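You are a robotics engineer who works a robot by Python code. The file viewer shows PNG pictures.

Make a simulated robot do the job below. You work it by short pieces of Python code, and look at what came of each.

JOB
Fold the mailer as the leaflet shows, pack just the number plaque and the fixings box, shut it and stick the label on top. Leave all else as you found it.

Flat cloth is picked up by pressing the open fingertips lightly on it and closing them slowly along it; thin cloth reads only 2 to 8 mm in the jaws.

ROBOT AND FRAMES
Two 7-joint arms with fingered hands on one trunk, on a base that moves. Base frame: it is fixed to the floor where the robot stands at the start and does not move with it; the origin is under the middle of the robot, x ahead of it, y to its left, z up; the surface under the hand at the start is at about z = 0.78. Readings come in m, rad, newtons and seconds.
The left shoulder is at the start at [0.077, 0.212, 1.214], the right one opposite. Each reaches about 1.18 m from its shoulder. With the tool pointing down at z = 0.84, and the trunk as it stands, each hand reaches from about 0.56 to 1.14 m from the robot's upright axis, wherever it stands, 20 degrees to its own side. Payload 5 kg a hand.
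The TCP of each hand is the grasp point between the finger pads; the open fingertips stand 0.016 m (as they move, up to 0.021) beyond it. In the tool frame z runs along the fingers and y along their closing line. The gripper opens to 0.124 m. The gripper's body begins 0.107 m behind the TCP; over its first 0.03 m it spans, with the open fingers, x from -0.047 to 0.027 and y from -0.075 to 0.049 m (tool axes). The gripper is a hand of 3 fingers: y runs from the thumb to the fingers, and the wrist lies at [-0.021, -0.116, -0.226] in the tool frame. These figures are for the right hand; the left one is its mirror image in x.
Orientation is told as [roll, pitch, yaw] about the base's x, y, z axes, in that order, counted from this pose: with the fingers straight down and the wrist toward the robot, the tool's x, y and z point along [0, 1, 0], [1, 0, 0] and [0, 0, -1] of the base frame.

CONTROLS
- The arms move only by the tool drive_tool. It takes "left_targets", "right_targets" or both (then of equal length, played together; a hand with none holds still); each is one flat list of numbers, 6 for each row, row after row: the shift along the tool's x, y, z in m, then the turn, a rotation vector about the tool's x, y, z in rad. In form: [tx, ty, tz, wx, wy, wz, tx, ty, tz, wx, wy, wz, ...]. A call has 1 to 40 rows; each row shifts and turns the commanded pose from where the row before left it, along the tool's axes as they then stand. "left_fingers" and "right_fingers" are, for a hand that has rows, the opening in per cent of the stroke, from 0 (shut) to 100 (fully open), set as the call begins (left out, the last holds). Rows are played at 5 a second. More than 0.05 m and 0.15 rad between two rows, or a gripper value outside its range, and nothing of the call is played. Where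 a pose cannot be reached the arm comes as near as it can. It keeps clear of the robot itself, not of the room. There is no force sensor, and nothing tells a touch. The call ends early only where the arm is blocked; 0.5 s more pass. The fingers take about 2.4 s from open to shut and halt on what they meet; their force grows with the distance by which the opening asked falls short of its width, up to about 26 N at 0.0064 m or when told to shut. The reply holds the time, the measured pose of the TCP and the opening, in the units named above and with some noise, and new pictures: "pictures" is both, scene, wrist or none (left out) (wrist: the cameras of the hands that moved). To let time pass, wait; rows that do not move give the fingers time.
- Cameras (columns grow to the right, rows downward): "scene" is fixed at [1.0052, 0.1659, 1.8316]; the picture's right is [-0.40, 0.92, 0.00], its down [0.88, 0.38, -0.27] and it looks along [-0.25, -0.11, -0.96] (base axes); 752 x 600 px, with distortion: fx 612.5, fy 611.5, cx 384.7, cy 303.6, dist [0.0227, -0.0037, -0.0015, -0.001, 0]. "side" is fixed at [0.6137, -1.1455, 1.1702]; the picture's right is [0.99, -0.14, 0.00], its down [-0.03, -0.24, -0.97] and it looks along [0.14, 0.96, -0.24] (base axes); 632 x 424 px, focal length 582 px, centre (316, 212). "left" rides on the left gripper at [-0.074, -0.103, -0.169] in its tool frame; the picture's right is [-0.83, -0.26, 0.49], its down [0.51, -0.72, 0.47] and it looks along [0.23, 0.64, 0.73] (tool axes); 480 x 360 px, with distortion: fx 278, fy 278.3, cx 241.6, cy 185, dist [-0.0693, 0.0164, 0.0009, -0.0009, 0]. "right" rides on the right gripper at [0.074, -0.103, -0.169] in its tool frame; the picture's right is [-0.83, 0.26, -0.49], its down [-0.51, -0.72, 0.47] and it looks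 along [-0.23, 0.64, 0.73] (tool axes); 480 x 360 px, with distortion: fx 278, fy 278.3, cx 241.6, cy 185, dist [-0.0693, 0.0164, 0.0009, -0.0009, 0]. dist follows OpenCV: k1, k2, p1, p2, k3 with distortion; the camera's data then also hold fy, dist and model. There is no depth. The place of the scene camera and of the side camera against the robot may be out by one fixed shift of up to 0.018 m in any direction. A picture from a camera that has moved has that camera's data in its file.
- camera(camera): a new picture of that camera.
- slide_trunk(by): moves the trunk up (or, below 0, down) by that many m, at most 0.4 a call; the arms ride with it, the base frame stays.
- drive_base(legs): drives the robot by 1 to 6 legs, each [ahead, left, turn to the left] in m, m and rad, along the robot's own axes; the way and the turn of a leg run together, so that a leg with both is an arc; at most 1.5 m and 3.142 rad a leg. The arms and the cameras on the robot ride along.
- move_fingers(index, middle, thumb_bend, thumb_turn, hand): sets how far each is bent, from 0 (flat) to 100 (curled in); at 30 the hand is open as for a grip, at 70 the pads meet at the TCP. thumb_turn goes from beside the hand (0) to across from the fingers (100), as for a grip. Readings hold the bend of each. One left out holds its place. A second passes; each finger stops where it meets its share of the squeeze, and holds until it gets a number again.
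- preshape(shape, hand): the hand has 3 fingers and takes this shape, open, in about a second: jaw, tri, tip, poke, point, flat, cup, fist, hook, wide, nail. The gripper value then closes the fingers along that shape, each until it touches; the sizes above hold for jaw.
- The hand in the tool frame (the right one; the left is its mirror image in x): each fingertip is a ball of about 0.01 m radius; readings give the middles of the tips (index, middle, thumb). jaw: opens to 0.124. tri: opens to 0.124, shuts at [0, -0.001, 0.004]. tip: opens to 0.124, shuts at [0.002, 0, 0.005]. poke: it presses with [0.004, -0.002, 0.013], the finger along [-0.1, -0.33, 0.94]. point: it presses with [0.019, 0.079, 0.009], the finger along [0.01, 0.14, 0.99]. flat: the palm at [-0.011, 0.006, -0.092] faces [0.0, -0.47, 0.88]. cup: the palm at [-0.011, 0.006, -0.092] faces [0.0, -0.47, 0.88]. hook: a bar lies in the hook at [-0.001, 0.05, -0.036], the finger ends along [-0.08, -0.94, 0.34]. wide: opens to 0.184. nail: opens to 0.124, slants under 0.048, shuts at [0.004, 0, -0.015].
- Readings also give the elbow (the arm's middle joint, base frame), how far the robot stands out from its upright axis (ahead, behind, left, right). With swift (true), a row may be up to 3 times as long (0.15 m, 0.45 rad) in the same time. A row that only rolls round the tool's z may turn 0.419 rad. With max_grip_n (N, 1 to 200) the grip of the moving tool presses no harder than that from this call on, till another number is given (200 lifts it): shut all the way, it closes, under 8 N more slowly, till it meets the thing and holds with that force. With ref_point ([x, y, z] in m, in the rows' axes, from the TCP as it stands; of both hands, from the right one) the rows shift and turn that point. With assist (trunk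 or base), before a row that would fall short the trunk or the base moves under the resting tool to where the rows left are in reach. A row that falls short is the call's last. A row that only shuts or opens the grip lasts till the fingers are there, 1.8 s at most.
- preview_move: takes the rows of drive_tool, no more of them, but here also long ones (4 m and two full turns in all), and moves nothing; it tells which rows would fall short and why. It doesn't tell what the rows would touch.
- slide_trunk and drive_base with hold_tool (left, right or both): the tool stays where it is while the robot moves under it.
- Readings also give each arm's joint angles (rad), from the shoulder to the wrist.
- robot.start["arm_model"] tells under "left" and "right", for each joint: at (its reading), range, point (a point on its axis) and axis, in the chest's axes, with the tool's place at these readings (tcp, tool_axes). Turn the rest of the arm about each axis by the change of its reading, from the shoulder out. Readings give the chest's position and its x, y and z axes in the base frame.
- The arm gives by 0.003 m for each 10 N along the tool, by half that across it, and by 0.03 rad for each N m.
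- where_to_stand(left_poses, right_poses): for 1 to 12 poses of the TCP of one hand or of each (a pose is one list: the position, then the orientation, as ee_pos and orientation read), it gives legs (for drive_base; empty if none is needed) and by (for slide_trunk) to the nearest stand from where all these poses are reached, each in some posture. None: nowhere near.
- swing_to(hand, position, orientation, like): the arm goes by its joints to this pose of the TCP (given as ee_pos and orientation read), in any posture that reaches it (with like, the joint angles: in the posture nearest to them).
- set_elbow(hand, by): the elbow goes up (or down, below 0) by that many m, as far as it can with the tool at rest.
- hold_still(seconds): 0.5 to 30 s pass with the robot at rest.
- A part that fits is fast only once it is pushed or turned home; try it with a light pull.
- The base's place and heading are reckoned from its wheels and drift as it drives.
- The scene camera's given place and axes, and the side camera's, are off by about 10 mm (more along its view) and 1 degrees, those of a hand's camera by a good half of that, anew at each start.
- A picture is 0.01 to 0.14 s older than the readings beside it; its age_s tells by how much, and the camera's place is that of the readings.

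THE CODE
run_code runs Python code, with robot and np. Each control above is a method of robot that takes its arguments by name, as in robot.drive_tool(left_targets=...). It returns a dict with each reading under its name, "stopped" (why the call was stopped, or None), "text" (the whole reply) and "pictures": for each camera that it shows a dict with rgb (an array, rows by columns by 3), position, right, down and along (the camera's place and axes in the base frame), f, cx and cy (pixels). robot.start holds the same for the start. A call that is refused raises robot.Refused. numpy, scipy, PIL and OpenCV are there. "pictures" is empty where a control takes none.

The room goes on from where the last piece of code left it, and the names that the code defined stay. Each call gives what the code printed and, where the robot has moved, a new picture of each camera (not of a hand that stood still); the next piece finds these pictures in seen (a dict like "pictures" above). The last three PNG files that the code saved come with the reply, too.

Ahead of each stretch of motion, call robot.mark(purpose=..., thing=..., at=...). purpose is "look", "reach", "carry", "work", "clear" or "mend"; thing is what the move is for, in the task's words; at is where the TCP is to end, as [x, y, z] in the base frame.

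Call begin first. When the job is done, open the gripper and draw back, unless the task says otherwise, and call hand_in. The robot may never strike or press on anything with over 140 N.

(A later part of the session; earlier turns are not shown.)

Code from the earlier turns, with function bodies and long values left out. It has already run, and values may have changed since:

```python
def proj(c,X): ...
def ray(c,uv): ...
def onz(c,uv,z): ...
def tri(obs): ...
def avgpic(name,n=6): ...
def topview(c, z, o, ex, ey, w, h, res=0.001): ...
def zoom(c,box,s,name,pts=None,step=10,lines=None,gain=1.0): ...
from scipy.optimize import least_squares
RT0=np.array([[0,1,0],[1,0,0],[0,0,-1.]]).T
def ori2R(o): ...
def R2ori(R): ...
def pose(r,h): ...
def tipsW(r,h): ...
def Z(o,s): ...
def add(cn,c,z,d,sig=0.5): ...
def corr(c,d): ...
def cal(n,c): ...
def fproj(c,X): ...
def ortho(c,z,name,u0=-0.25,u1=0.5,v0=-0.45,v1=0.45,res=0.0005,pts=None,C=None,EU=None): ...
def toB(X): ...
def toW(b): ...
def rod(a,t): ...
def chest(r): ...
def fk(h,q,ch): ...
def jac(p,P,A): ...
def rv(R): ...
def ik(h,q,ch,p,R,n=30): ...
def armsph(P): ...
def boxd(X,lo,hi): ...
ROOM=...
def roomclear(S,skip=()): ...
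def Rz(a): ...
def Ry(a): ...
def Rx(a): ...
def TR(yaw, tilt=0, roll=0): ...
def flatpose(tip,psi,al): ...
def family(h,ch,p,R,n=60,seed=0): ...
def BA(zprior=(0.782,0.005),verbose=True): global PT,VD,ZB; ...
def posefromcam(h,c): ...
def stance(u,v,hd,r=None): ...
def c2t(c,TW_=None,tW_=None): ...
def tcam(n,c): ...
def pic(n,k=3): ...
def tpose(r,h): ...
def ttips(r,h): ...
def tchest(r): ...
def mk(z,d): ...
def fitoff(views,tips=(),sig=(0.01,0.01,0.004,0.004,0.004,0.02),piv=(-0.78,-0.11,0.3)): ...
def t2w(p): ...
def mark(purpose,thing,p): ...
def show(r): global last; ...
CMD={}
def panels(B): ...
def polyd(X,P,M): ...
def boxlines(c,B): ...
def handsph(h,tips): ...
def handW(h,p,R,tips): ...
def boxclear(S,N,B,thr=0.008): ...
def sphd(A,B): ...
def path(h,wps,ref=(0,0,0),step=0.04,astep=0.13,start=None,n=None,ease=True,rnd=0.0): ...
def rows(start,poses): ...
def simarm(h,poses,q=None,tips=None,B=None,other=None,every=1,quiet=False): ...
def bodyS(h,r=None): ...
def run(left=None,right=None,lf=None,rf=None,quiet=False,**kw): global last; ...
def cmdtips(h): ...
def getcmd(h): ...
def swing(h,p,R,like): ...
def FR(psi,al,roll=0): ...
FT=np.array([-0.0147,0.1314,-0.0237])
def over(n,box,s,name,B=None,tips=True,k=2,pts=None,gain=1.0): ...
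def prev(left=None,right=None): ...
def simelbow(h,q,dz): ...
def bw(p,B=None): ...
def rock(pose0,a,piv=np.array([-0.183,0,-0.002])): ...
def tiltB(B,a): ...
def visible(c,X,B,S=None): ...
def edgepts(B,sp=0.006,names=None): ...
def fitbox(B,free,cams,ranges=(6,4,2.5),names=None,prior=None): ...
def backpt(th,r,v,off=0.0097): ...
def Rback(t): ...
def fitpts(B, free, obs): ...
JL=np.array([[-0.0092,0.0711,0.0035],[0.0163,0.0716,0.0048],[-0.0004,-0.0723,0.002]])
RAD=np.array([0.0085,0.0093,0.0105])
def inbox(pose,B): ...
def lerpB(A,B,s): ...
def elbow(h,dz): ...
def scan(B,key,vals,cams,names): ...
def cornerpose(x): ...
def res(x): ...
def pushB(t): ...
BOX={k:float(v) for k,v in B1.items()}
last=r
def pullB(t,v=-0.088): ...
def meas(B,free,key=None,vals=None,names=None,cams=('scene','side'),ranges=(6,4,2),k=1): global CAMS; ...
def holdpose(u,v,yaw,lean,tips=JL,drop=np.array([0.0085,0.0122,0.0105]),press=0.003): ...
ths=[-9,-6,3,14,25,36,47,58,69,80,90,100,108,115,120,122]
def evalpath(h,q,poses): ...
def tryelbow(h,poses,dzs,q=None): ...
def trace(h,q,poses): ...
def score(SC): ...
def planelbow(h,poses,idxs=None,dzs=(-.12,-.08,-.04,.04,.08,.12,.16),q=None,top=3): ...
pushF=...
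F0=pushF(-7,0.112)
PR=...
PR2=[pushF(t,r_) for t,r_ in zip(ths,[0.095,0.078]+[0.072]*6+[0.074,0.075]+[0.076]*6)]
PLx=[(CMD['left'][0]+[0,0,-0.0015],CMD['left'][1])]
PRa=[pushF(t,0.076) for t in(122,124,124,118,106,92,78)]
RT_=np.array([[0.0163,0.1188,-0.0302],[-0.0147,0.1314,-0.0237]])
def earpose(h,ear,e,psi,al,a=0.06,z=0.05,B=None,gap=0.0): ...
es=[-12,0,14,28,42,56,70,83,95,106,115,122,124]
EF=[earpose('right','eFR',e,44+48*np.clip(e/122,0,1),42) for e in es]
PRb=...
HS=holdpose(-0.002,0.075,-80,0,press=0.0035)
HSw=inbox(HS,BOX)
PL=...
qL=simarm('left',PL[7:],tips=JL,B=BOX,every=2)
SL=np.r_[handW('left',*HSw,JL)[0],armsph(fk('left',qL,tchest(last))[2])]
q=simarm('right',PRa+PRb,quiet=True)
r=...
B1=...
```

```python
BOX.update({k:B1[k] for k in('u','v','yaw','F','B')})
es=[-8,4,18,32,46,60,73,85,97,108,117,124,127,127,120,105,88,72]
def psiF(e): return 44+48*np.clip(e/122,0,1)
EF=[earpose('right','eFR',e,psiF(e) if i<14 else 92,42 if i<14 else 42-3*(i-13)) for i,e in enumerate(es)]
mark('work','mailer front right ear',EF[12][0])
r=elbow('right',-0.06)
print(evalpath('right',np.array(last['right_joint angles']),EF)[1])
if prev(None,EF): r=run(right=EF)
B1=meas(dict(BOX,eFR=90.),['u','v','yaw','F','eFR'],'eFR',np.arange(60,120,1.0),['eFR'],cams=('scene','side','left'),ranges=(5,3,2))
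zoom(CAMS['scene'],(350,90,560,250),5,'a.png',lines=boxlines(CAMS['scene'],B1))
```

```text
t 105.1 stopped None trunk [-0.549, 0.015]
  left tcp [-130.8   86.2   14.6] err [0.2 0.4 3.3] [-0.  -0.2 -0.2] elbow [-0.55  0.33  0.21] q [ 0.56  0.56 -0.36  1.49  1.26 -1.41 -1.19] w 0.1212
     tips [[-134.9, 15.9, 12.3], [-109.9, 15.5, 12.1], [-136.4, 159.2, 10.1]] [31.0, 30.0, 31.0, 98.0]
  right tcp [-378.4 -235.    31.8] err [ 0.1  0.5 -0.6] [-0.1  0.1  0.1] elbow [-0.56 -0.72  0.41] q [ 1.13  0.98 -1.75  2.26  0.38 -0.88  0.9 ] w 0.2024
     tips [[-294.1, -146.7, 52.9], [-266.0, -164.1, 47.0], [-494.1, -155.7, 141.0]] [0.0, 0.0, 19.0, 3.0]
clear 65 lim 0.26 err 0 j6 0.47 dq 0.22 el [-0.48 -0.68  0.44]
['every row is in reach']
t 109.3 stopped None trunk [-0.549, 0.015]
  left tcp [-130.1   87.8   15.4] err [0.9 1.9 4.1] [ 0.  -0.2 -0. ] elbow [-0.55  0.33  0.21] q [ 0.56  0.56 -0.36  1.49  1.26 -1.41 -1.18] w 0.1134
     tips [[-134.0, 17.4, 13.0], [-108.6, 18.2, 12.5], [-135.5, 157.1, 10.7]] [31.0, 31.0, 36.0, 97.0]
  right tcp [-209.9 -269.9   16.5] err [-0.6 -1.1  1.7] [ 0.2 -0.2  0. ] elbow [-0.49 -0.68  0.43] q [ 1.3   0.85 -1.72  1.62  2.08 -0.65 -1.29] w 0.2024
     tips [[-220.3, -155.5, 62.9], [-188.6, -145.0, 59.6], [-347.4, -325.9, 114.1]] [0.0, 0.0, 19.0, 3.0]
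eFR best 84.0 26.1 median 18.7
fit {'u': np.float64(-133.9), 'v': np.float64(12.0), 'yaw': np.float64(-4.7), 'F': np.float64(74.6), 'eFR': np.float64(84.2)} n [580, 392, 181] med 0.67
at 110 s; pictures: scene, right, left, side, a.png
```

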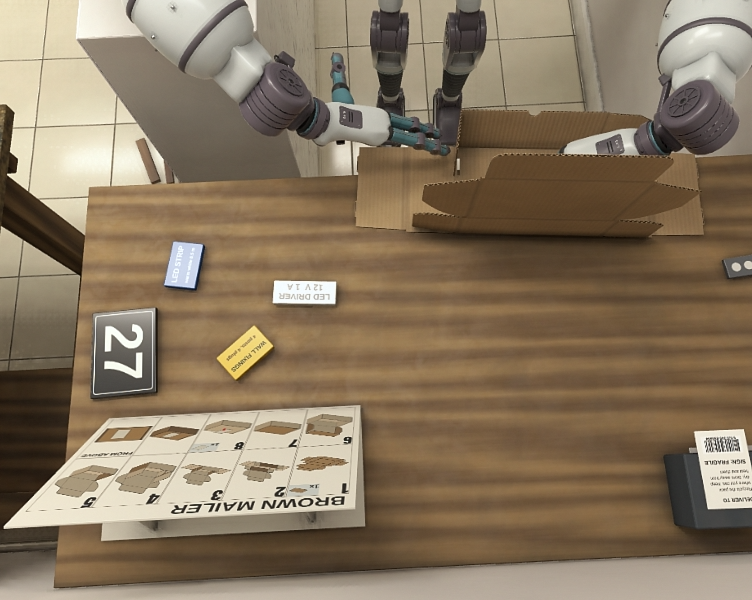

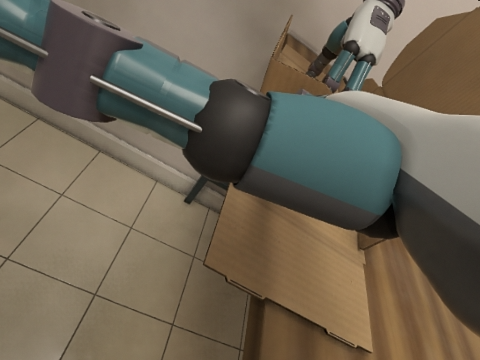

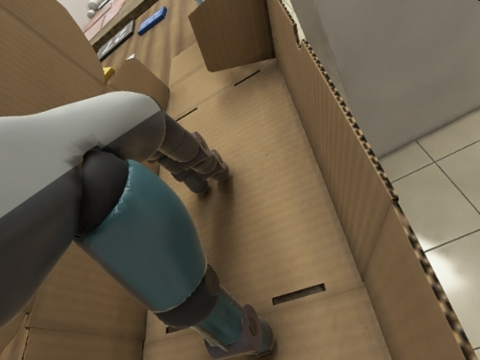

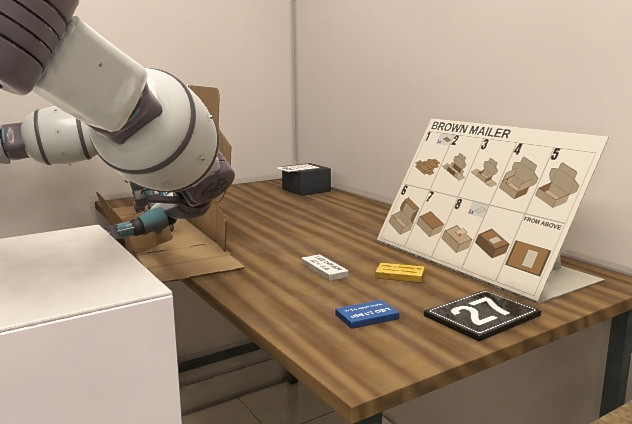

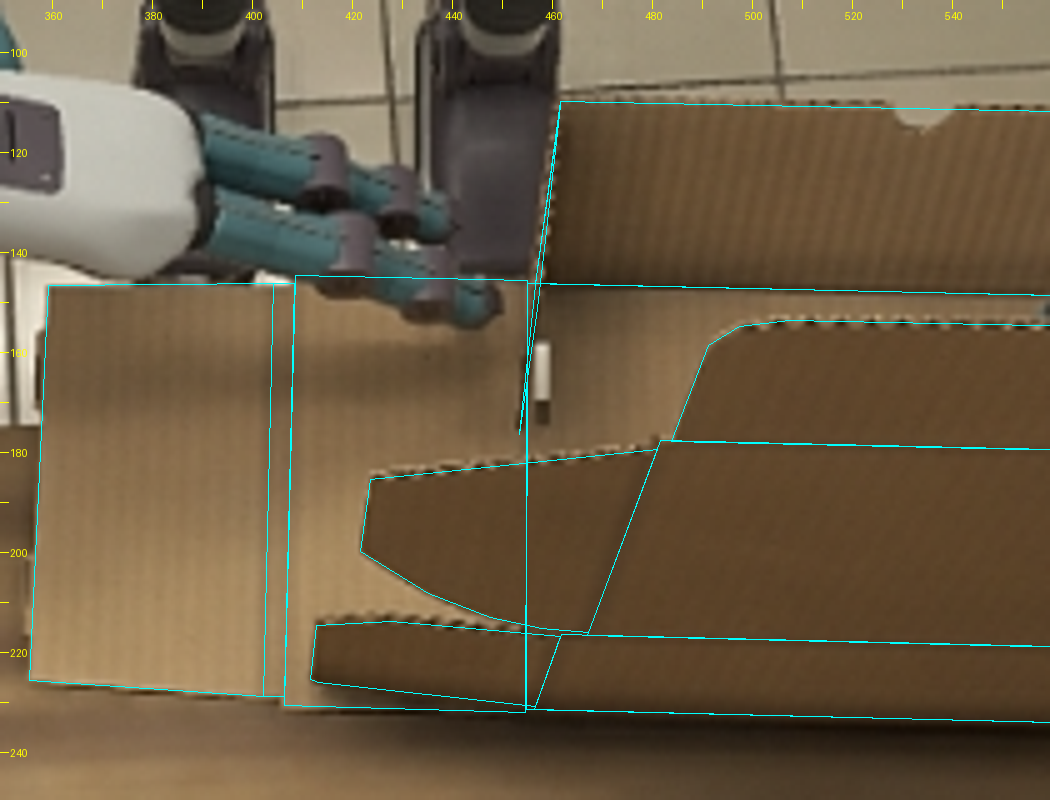

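```python
BOX.update({k:B1[k] for k in('u','v','yaw','F','eFR')})
es=[-12,2,16,30,44,58,72,85,97,108,117,124,127,127,120,105,88,70]
EB=[earpose('right','eBR',e,93-13*np.clip(e/122,0,1),32+6*np.clip(e/122,0,1)) for e in es]
s0=EB[0][0]+EB[0][1]@FT
PRb=path('right',[(bw((-0.02,-0.235,0.06)),None),(bw((0.145,-0.245,0.052)),EB[0][1]),(s0,None)],ref=FT,step=0.04,rnd=0.45)
q=simarm('right',PRb,B=BOX,every=1)
simarm('right',EB,q=q,B=[dict(BOX,eBR=max(e,5)) for e in es],other=bodyS('left'),every=3)
planelbow('right',PRb+EB,[0],(-.05,.05))
```

```text
0 e0 el[-0.49 -0.68  0.43] lim0.76 arm 71 cab hand 50 table {}
 1 e0 el[-0.51 -0.69  0.43] lim0.71 arm 74 cab hand 52 table {}
 2 e0 el[-0.5  -0.69  0.43] lim0.67 arm 83 cab hand 52 table {}
 3 e0 el[-0.48 -0.67  0.43] lim0.64 arm 100 cab hand 50 table {}
 4 e0 el[-0.45 -0.64  0.42] lim0.62 arm 121 cab hand 48 table {}
 5 e0 el[-0.43 -0.61  0.41] lim0.60 arm 140 cab hand 46 table {}
 6 e0 el[-0.41 -0.58  0.41] lim0.59 arm 133 driver hand 43 table {}
 7 e0 el[-0.4  -0.56  0.4 ] lim0.60 arm 127 driver hand 37 table {}
 8 e0 el[-0.39 -0.55  0.4 ] lim0.61 arm 124 driver hand 34 table {}
 0 e0 el[-0.39 -0.55  0.4 ] lim0.61 arm 124 driver hand 34 table other 187 {}
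 3 e0 el[-0.42 -0.61  0.42] lim0.68 arm 137 cab hand 38 table other 172 {'eBR': 'idxT -1'}
 6 e0 el[-0.44 -0.64  0.45] lim0.78 arm 121 cab hand 44 table other 138 {'eBR': 'idxT -1'}
 9 e0 el[-0.43 -0.64  0.47] lim0.65 arm 124 cab hand 47 table other 104 {'eFR': 'idx 7', 'eBR': 'midT 0'}
12 e0 el[-0.41 -0.62  0.48] lim0.61 arm 132 cab hand 47 table other 85 {'eBR': 'midT -0'}
15 e0 el[-0.43 -0.64  0.47] lim0.66 arm 123 cab hand 47 table other 107 {'eFR': 'idxT 7', 'eBR': 'midT 0'}
17 e0 el[-0.44 -0.64  0.45] lim0.78 arm 122 cab hand 43 table other 141 {'eBR': 'idxT -1'}
at None dz 0 score 1.43 clear 71 lim 0.59 err 0 dq 0.17
at 0 dz 0.05 score 1.10 clear 88 lim 0.27 err 0 dq 0.17
at 0 dz -0.05 score 1.04 clear 52 lim 0.81 err 0 dq 0.17
at 110 s; pictures: none, as the robot has not moved
```

```python
mark('work','mailer rear right ear',EB[12][0])
if prev(None,PRb+EB): r=run(right=PRb+EB)
B1=meas(dict(BOX,eBR=86.),['u','v','yaw','F','eFR','B','eBR'],'eBR',np.arange(60,120,1.0),['eBR'],cams=('scene','side','left'),ranges=(5,3,2))
zoom(CAMS['left'],(80,0,340,200),4,'a.png',lines=boxlines(CAMS['left'],B1),gain=1.3)
```

```text
['every row is in reach']
t 116.1 stopped None trunk [-0.549, 0.015]
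  left tcp [-129.7   87.9   14.9] err [1.3 2.  3.6] [ 0.4 -0.1 -0.2] elbow [-0.54  0.33  0.22] q [ 0.57  0.56 -0.36  1.49  1.26 -1.42 -1.18] w 0.1119
     tips [[-133.8, 17.6, 12.0], [-109.8, 16.2, 12.1], [-136.4, 157.9, 11.9]] [31.0, 29.0, 38.0, 97.0]
  right tcp [-127.4 -273.1   20.5] err [-2.3 -0.3 -0.4] [0.2 0.1 0.1] elbow [-0.43 -0.64  0.45] q [ 1.4   0.73 -1.79  1.44  2.06 -0.66 -1.15] w 0.2024
     tips [[-125.2, -156.4, 55.8], [-91.9, -147.8, 51.2], [-268.0, -304.5, 124.5]] [0.0, 0.0, 19.0, 3.0]
eBR best 75.0 8.6 median 6.7
fit {'u': np.float64(-131.5), 'v': np.float64(10.4), 'yaw': np.float64(-4.8), 'F': np.float64(71.7), 'eFR': np.float64(88.7), 'B': np.float64(83.2), 'eBR': np.float64(75.3)} n [214, 155, 40] med 0.79
at 117 s; pictures: scene, right, side, a.png
```

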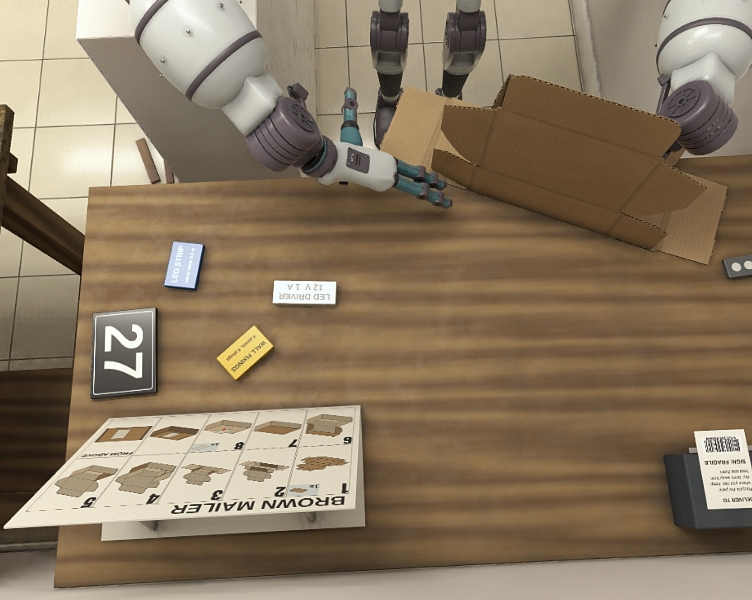

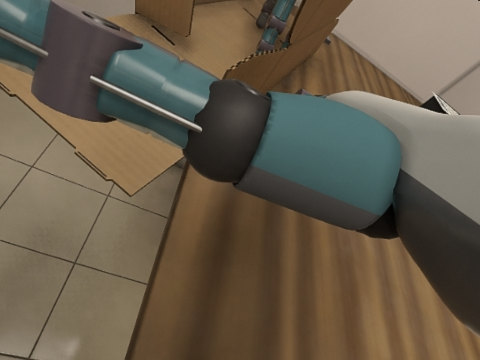

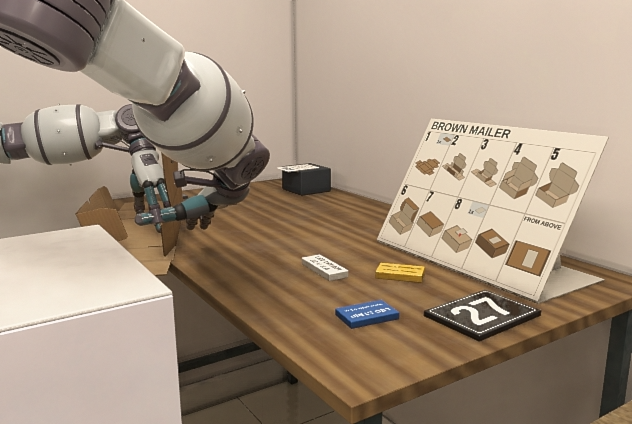

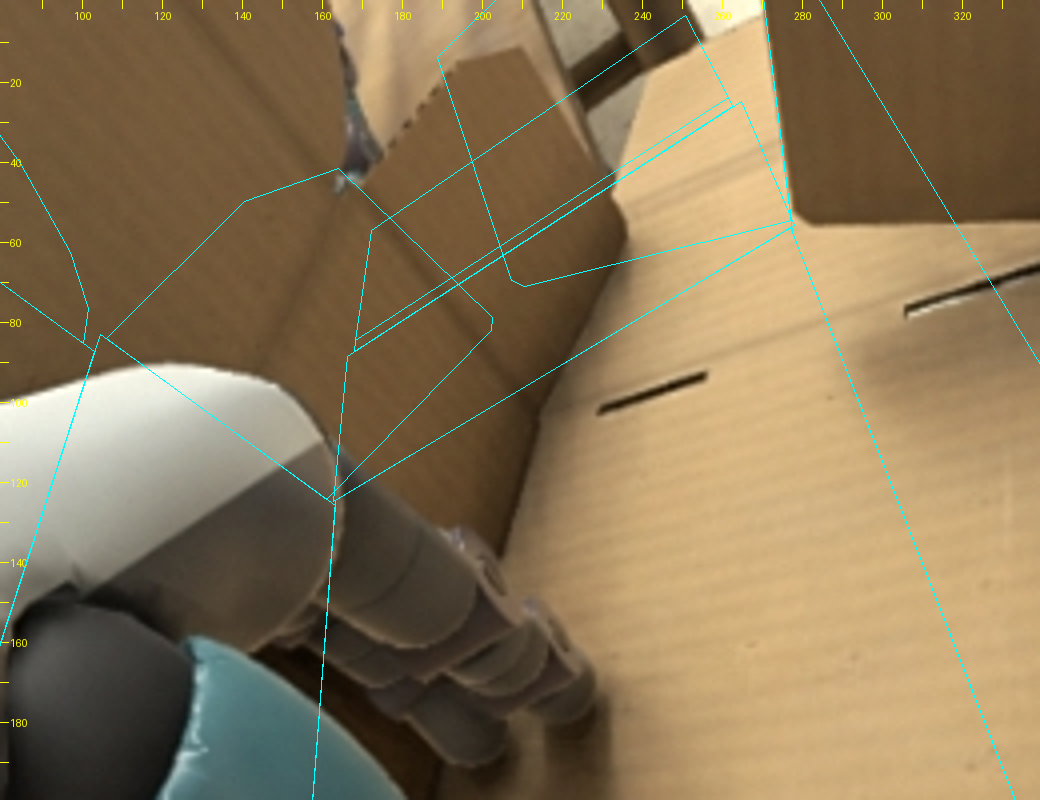

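```python
Sx=CAMS['scene'];Dx=CAMS['side'];Lx=CAMS['left']
ob=[(Sx,'iR',(-80.5,-314.3),(404,86)),(Sx,'iL',(-80.5,314.3),(728,184)),(Sx,'iL',(80.5,314.3),(710,264)),(Sx,'wL',(309,201),(705,184)),(Sx,'wR',(309,-201),(443,105)),(Sx,'base',(88,131),(618,238)),(Sx,'eBR',(156,-212),(434,150))]
B1=fitpts(dict(BOX,yaw=-22,u=-0.18,eBR=20,B=88),['u','v','yaw','B','eBR'],ob)
B1=fitbox(B1,['u','v','yaw','B','lid','eBR','F','eFR'],[Sx,Dx,Lx],ranges=(6,4,2))
BOX={k:float(v) for k,v in B1.items()}
zoom(Sx,(330,40,752,290),3,'a.png',lines=boxlines(Sx,BOX),pts=fproj(Sx,ttips(last,'left')))
def ib(X,B=None):
    B=BOX if B is None else B;return (np.array(X)-[B['u'],B['v'],0])@Rz(B['yaw'])
def com(B):
    m=0;c=0
    for k,(P,M) in panels(B).items():
        for i in range(1,len(P)-1):
            a=np.linalg.norm(np.cross(P[i]-P[0],P[i+1]-P[0]))/2;m+=a;c=c+a*(P[0]+P[i]+P[i+1])/3
    return c/m
print('com',com(BOX),'left tips in box',ib(ttips(last,'left'))*1000,'right',ib(ttips(last,'right'))*1000)
print(boxclear(*handW('left',*tpose(last,'left'),last['left_fingertips']),BOX,0.03))
```

```text
fit {'u': -168.2, 'v': 58.9, 'yaw': -22.5, 'B': 92.5, 'eBR': 11.6} res [ 1.6  1.7  2.4  3.3  2.3 12.2  0.1]
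fit {'u': np.float64(-166.4), 'v': np.float64(57.3), 'yaw': np.float64(-22.9), 'B': np.float64(93.1), 'lid': np.float64(-0.3), 'eBR': np.float64(14.5), 'F': np.float64(73.0), 'eFR': np.float64(85.1)} n [476, 259, 176] med 0.68
com [-0.1459  0.0496  0.0733] left tips in box [[ 45.5297 -23.8562  12.0238]
 [ 68.1761 -15.8262  12.0744]
 [-11.5044 104.3151  11.8883]] right [[ 121.2665 -180.7611   55.7961]
 [ 148.545  -159.8889   51.2417]
 [  47.4417 -372.7528  124.4987]]
{'base': 'thbT 2', 'B': 'mid 1', 'lid': 'mid 6', 'wL': 'wrist 29', 'sL': 'thbT 20'}
at 117 s; pictures: a.png
```

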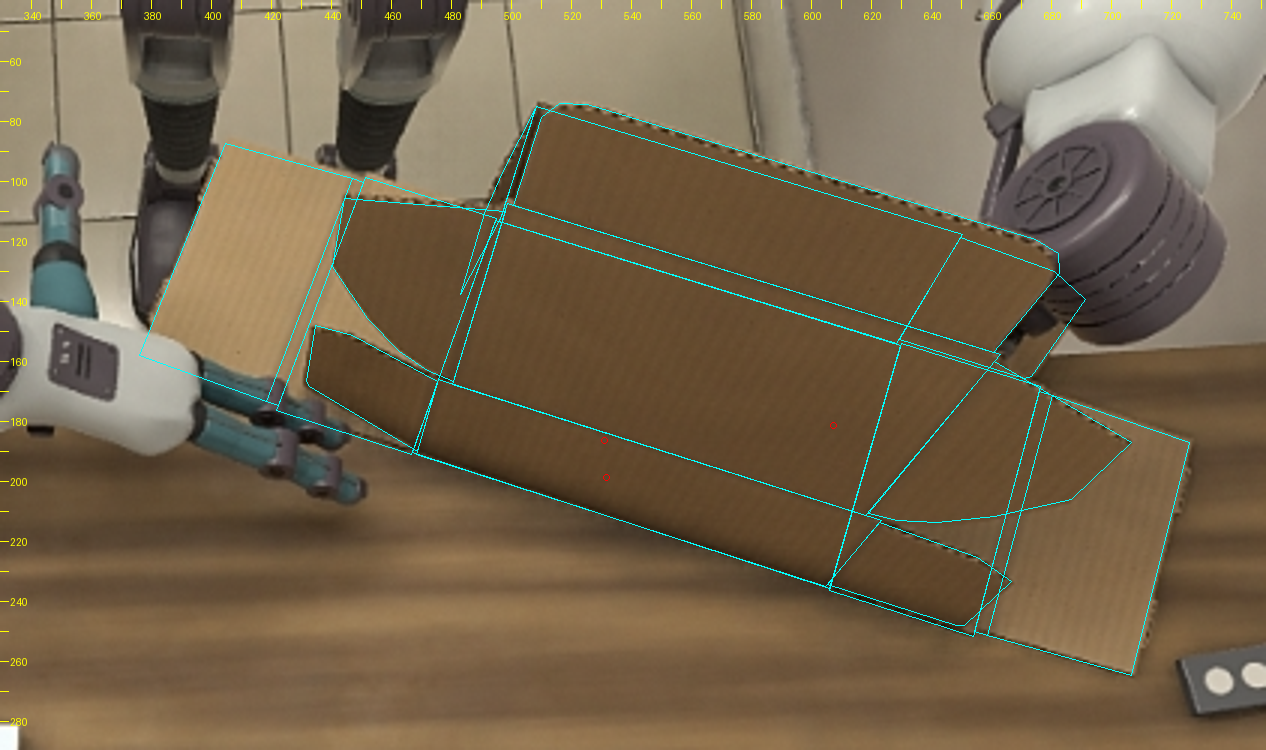

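```python
def corner(lean,th,vc,thgap=0.0):
    def cp(x): return np.array([x[0],vc,x[1]]),Rz(x[2])@Ry(-lean)@Rz(-90)@Ry(-x[3])@RT0
    def res(x):
        p,R=cp(x);T_=p+JL@R.T;t=np.radians(th);d=-(T_[:,0]-0.0863)*np.sin(t)+(T_[:,2]+0.001)*np.cos(t)-0.001-RAD
        return np.r_[T_[0,2]-RAD[0],T_[2,2]-RAD[2],d[1],d[2]-thgap]*1000
    return cp(least_squares(res,[0.06,0.012,0,0],x_scale=[.001,.001,1,1]).x)
CP3=corner(29,92,-0.015);print((CP3[0]+JL@CP3[1].T)*1000,boxclear(*handW('left',*CP3,JL),dict(BOX,u=0,v=0,yaw=0),0.02))
LM=JL[1];BT=dict(u=-0.122,v=0.025,yaw=0.)
m0=CP3[0]+CP3[1]@LM+[0,0,0.004]
R0_=Rz(-6)@CP3[1];mcur=CMD['left'][0]+CMD['left'][1]@LM
PL1=path('left',[(mcur+[-0.006,0.002,0.018],None),(bw(m0+[-0.012,0,0.004]),R0_)],ref=LM,step=0.016,astep=0.12,rnd=0.3)
ss=[0.0,.1,.22,.36,.5,.64,.78,.9,.97,1.0]
PL2=[];Bs=[]
for s_ in ss:
    b=lerpB(BOX,BT,s_);Bs.append(b);R=Rz(-6+8*s_)@CP3[1];PL2.append((bw(m0,b)-R@LM,R))
q=simarm('left',PL1,tips=JL,B=BOX,every=2);simarm('left',PL2,q=q,tips=JL,B=Bs,every=3)
E0=earpose('right','eBR',-22,93,32,B=Bs[-1])
PR=path('right',[(E0[0]+E0[1]@FT+[0.01,-0.01,0],E0[1])],ref=FT,n=len(PL1)+6)
simarm('right',PR,B=[BOX]*len(PL1)+Bs,every=3)
```

```text
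[[ 52.4865 -85.214    8.5   ]
 [ 75.2695 -87.8254  19.7386]
 [ 74.3914  56.7699  10.5   ]] {'base': 'idxT -2', 'B': 'midT -1'}
 0 e0 el[-0.55  0.33  0.22] lim0.59 arm 68 wallL hand 7 table {'base': 'thbT 5', 'B': 'mid 3', 'lid': 'mid 6'}
 2 e0 el[-0.57  0.34  0.21] lim0.66 arm 62 wallL hand 13 table {}
 4 e0 el[-0.59  0.34  0.2 ] lim0.78 arm 61 wallL hand 10 table {}
 6 e0 el[-0.61  0.34  0.19] lim0.78 arm 63 wallL hand 8 table {'base': 'idxT 6'}
 0 e0 el[-0.6   0.33  0.19] lim0.81 arm 71 wallL hand 4 table {'base': 'idxT 2', 'B': 'midT -1'}
 3 e0 el[-0.58  0.31  0.19] lim0.86 arm 86 wallL hand 4 table {'base': 'idxT 2', 'B': 'midT -1'}
 6 e0 el[-0.56  0.3   0.19] lim0.88 arm 103 wallL hand 4 table {'base': 'idxT 2', 'B': 'midT -1'}
 9 e0 el[-0.55  0.29  0.19] lim0.87 arm 111 wallL hand 4 table {'base': 'idxT 2', 'B': 'midT -1'}
 0 e0 el[-0.43 -0.63  0.45] lim0.78 arm 124 cab hand 43 table {}
 3 e0 el[-0.42 -0.61  0.43] lim0.71 arm 140 cab hand 42 table {}
 6 e0 el[-0.4  -0.57  0.42] lim0.65 arm 141 driver hand 41 table {}
 9 e0 el[-0.37 -0.52  0.4 ] lim0.60 arm 130 driver hand 39 table {}
12 e0 el[-0.35 -0.46  0.4 ] lim0.49 arm 126 driver hand 38 table {}
at 117 s; pictures: none, as the robot has not moved
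```

```python
prev(PL1+PL2,PR)
from PIL import Image
for n in ['scene','side']:
    c=pic(n)
    im=Image.fromarray(np.clip(c['rgb'],0,255).astype(np.uint8)) if 'rgb' in c else None
    print(n,c.keys())
    if im is not None:
        im=im.resize((im.width*3//2,im.height*3//2),Image.LANCZOS); im.save(n+'_now.png')
```

```text
['every row is in reach']
scene dict_keys(['position', 'right', 'down', 'along', 'f', 'cx', 'cy', 'fy', 'dist', 'model', 'age_s', 'rgb', 'raw'])
side dict_keys(['position', 'right', 'down', 'along', 'f', 'cx', 'cy', 'age_s', 'rgb', 'raw'])
at 121 s; pictures: scene, side, scene_now.png, side_now.png
```

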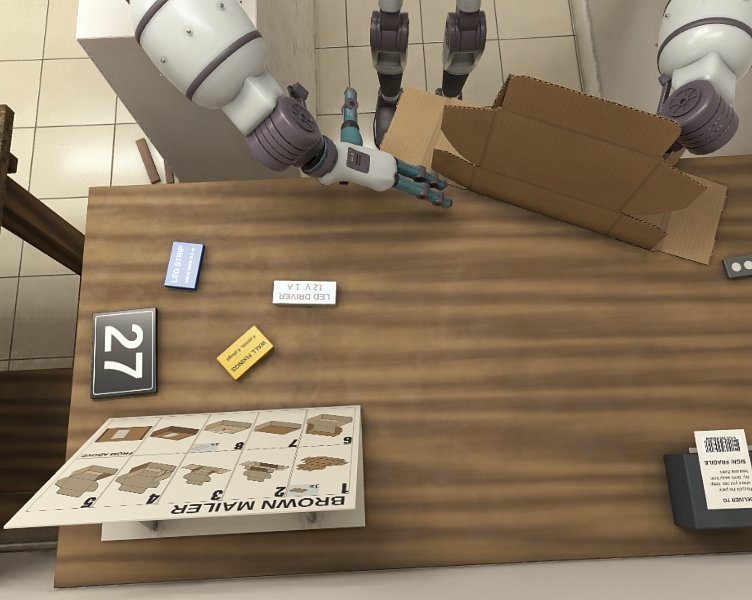

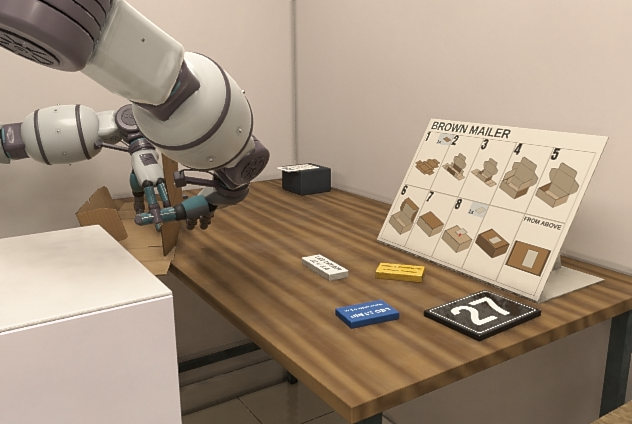

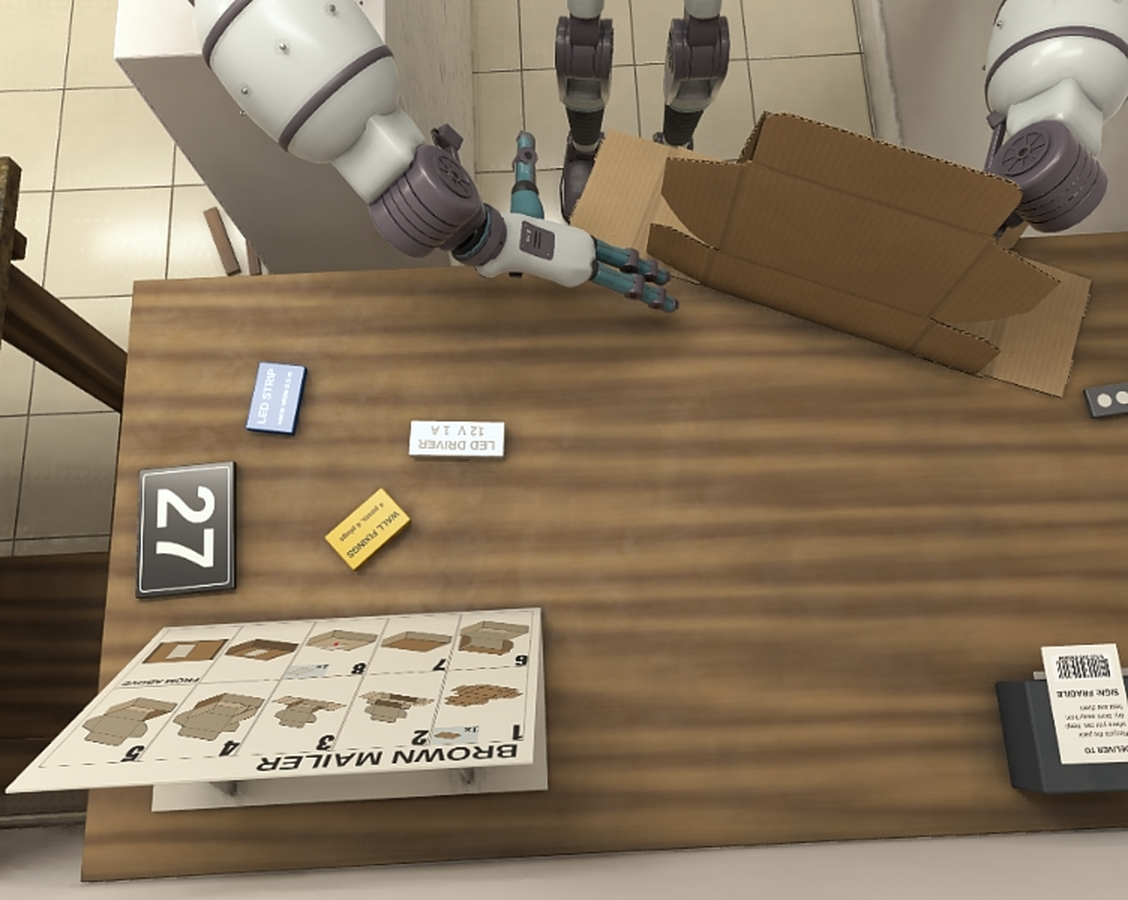

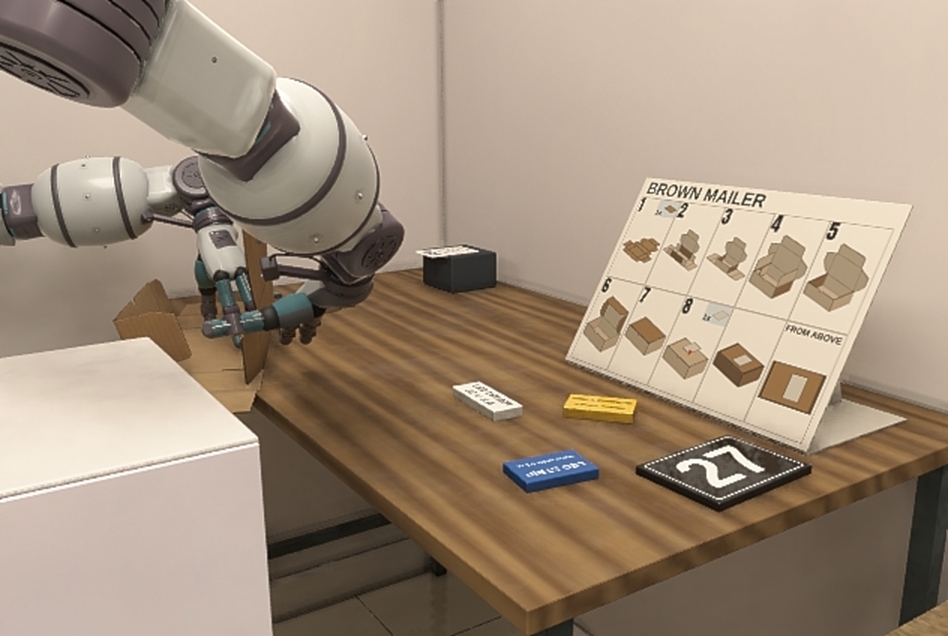

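```python
np.set_printoptions(precision=3,suppress=True,linewidth=160)
for i,(p,R) in enumerate(PL1+PL2): print(i,np.round((p+JL@R.T)*1000).ravel())
for i,(p,R) in enumerate(PR): print(i,np.round(p*1000), np.round((p+R@FT)*1000))
print(BT, ROOM)
print(last.keys())
```

```text
0 [-137.   15.   18. -111.   17.   16. -140.  159.   15.]
1 [-142.   12.   27. -117.   14.   27. -143.  156.   24.]
2 [-148.    0.   25. -122.   -0.   27. -140.  144.   21.]
3 [-153.  -12.   22. -128.  -14.   27. -137.  131.   19.]
4 [-158.  -25.   20. -134.  -28.   27. -133.  117.   18.]
5 [-163.  -37.   18. -140.  -41.   28. -130.  103.   18.]
6 [-165.  -43.   16. -142.  -48.   28. -128.   96.   18.]
7 [-154.  -48.   12. -131.  -53.   24. -117.   91.   14.]
8 [-145.  -50.   12. -123.  -55.   24. -110.   89.   14.]
9 [-135.  -52.   12. -112.  -56.   24. -102.   88.   14.]
10 [-122.  -55.   12. -100.  -58.   24.  -93.   86.   14.]
11 [-111.  -56.   12.  -88.  -60.   24.  -84.   85.   14.]
12 [-99. -58.  12. -76. -61.  24. -75.  83.  14.]
13 [-87. -59.  12. -65. -62.  24. -66.  83.  14.]
14 [-78. -60.  12. -55. -63.  24. -59.  82.  14.]
15 [-72. -61.  12. -49. -63.  24. -54.  82.  14.]
16 [-70. -61.  12. -47. -63.  24. -53.  82.  14.]
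0 [-119. -273.   20.] [ -85. -147.   50.]
1 [-106. -274.   19.] [ -74. -147.   50.]
2 [ -94. -275.   18.] [ -64. -148.   49.]
3 [ -81. -276.   17.] [ -54. -148.   49.]
4 [ -69. -276.   16.] [ -43. -148.   49.]
5 [ -56. -277.   15.] [ -33. -149.   48.]
6 [ -43. -278.   14.] [ -23. -149.   48.]
7 [ -31. -278.   13.] [ -13. -150.   47.]
8 [ -18. -279.   12.] [  -2. -150.   47.]
9 [  -6. -279.   11.] [   8. -151.   47.]
10 [   7. -280.   10.] [  18. -151.   46.]
11 [  20. -280.    9.] [  29. -151.   46.]
12 [  26. -280.    8.] [  34. -152.   46.]
{'u': -0.122, 'v': 0.025, 'yaw': 0.0} {'table': ([-0.183, -0.8, -0.04], [0.505, 0.455, -0.002]), 'cab': ([-1.2, -0.755, -0.8], [-0.368, -0.45, 0.167]), 'wallL': ([-2, 0.465, -1], [1, 1, 2]), 'wallB': ([0.515, -2, -1], [1, 1, 2]), 'disp': ([0.345, 0.178, 0], [0.465, 0.31, 0.072]), 'lf1': ([0.243, -0.733, 0], [0.44, -0.308, 0.06]), 'lf2': ([0.278, -0.733, 0.06], [0.44, -0.308, 0.13]), 'lf3': ([0.32, -0.733, 0.13], [0.44, -0.308, 0.2]), 'lf4': ([0.36, -0.733, 0.2], [0.44, -0.308, 0.265]), 'driver': ([0.02, -0.457, 0], [0.07, -0.345, 0.012]), 'strip': ([-0.063, -0.648, 0], [0.028, -0.58, 0.01]), 'remote': ([0.015, 0.34, 0], [0.058, 0.45, 0.01])}
dict_keys(['stopped', 'text', 'clock', 'left_ee_pos', 'left_orientation', 'left_gripper_width', 'left_shape', 'left_bend', 'left_fingertips', 'left_joint angles', 'left_elbow', 'right_ee_pos', 'right_orientation', 'right_gripper_width', 'right_shape', 'right_bend', 'right_fingertips', 'right_joint angles', 'right_elbow', "right joints allow a turn about the tool's z of", 'trunk travel left (down, up)', 'robot x, y, heading', 'stands out', 'chest position', 'chest axes', 'pictures'])
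at 121 s; pictures: none, as the robot has not moved
```

```python
mark('mend','mailer blank (square it up again)',PL2[-1][0])
r=run(PL1+PL2,PR)
B0=dict(BOX);B0.update(BT)
BOX1=meas(B0,['u','v','yaw','B','F','eBR','eFR'],ranges=(10,6,4,2))
zoom(CAMS['scene'],(330,20,752,320),2.6,'a.png',lines=boxlines(CAMS['scene'],BOX1))
zoom(CAMS['side'],(40,90,330,300),3.5,'b.png',lines=boxlines(CAMS['side'],BOX1))
```

```text
t 124.5 stopped None trunk [-0.549, 0.015]
  left tcp [-58.6   9.1  18.5] err [-0.3 -0.5  0.2] [-0.2 -0.  -0.4] elbow [-0.56  0.29  0.19] q [ 0.53  0.47 -0.38  1.56  1.11 -1.1  -1.52] w 0.1173
     tips [[-70.1, -60.1, 11.9], [-48.6, -63.5, 25.3], [-52.1, 81.6, 15.0]] [31.0, 30.0, 33.0, 97.0]
  right tcp [  26.4 -281.3    7.9] err [ 0.6 -0.9 -0.3] [ 0.1  0.2 -0.1] elbow [-0.35 -0.46  0.39] q [ 1.34  0.29 -1.56  0.51  2.28 -1.2  -1.76] w 0.2024
     tips [[4.0, -167.6, 50.7], [35.3, -153.5, 46.3], [-104.3, -347.3, 108.5]] [0.0, 0.0, 19.0, 3.0]
fit {'u': np.float64(-121.6), 'v': np.float64(30.5), 'yaw': np.float64(-1.7), 'B': np.float64(93.9), 'F': np.float64(67.4), 'eBR': np.float64(9.9), 'eFR': np.float64(89.4)} n [242, 448] med 0.74
at 125 s; pictures: scene, right, left, side, a.png, b.png
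```

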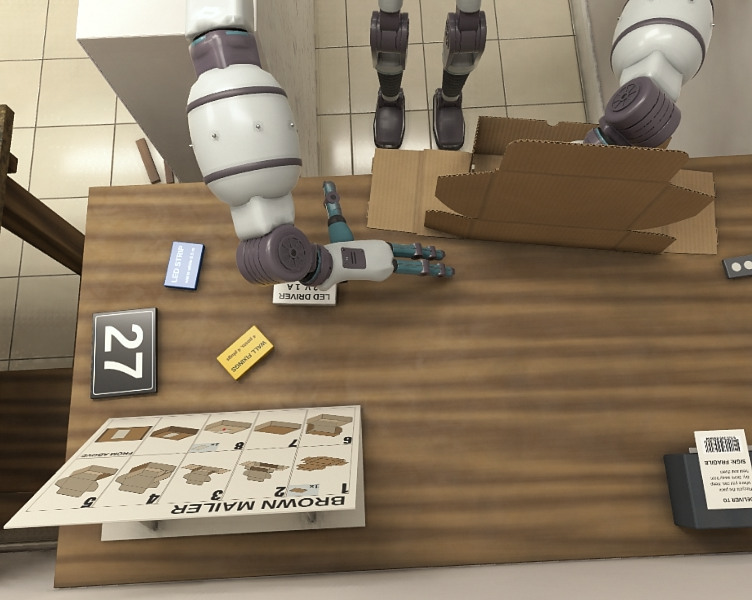

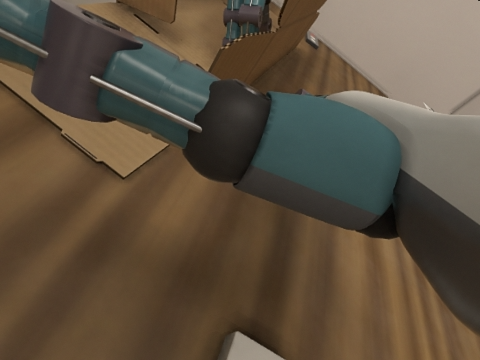

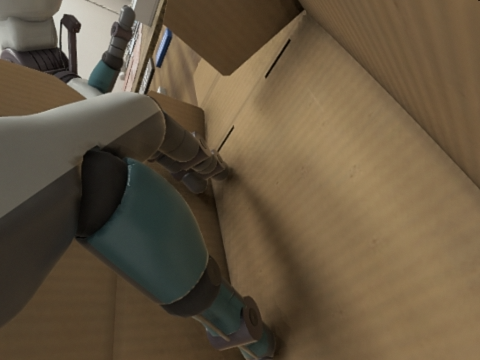

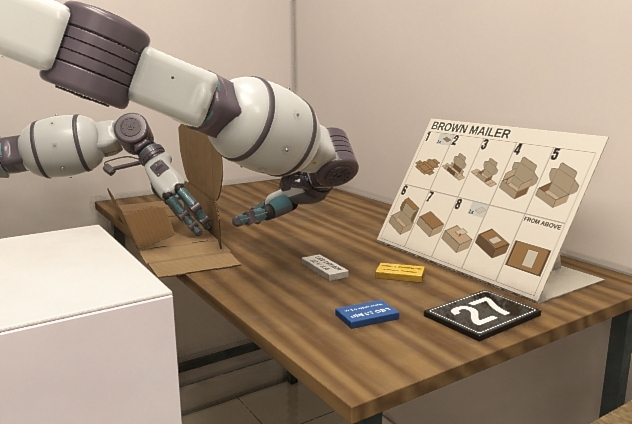

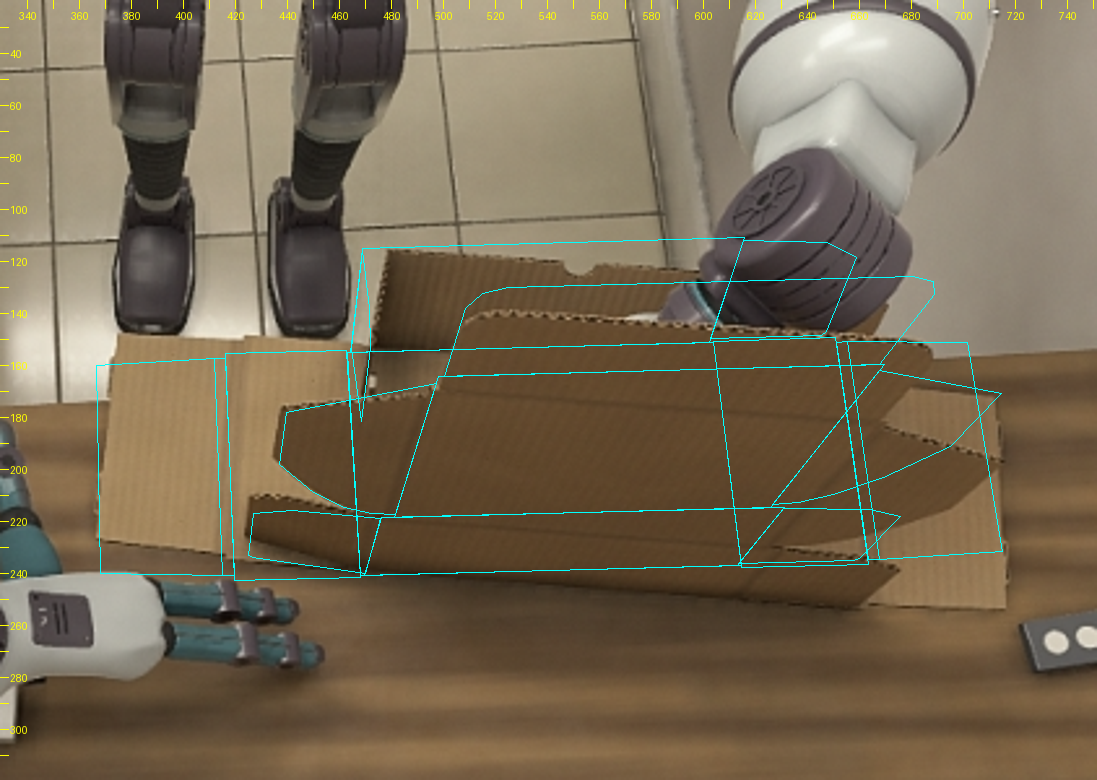

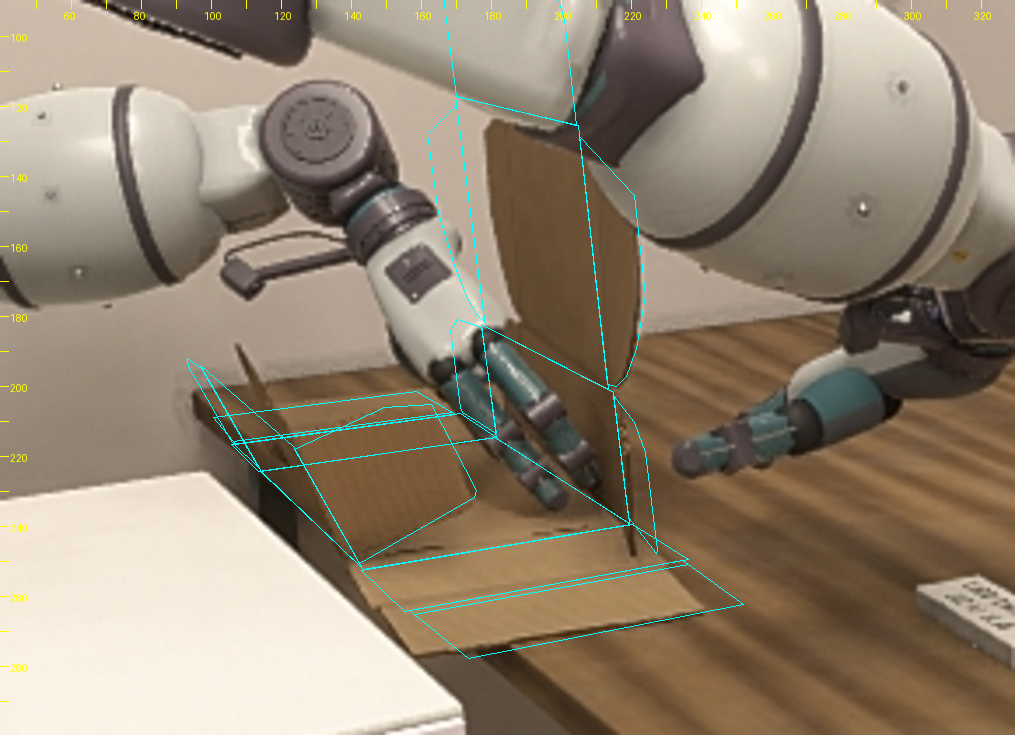

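```python
z=Z((330,20),2.6);c=CAMS['scene']
B1=fitpts(B0,['u','v','yaw'],[(c,'iR',(-80.5,-314.3),z(118,334)),(c,'iR',(80.5,-314.3),z(97,538)),(c,'iL',(80.5,314.3),z(1007,608))])
BOX1={k:float(v) for k,v in fitbox(B1,['u','v','yaw','B','F','eBR','eFR','lid'],list(CAMS.values()),ranges=(5,3,2)).items()}
zoom(CAMS['scene'],(330,20,752,320),2.6,'a.png',lines=boxlines(CAMS['scene'],BOX1))
zoom(CAMS['side'],(40,90,330,300),3.5,'b.png',lines=boxlines(CAMS['side'],BOX1))
print(ib(ttips(last,'left'),BOX1)*1000)
print(com(BOX1))
```

```text
fit {'u': -113.2, 'v': 35.9, 'yaw': -7.9} res [0.3 0.5 0.6]
fit {'u': np.float64(-112.0), 'v': np.float64(34.5), 'yaw': np.float64(-7.9), 'B': np.float64(90.9), 'F': np.float64(73.0), 'eBR': np.float64(12.1), 'eFR': np.float64(82.6), 'lid': np.float64(0.4)} n [559, 541] med 0.55
[[ 54.577 -87.931  11.908]
 [ 76.313 -88.281  25.258]
 [ 52.81   54.989  14.976]]
[-0.088  0.032  0.073]
at 125 s; pictures: a.png, b.png
```

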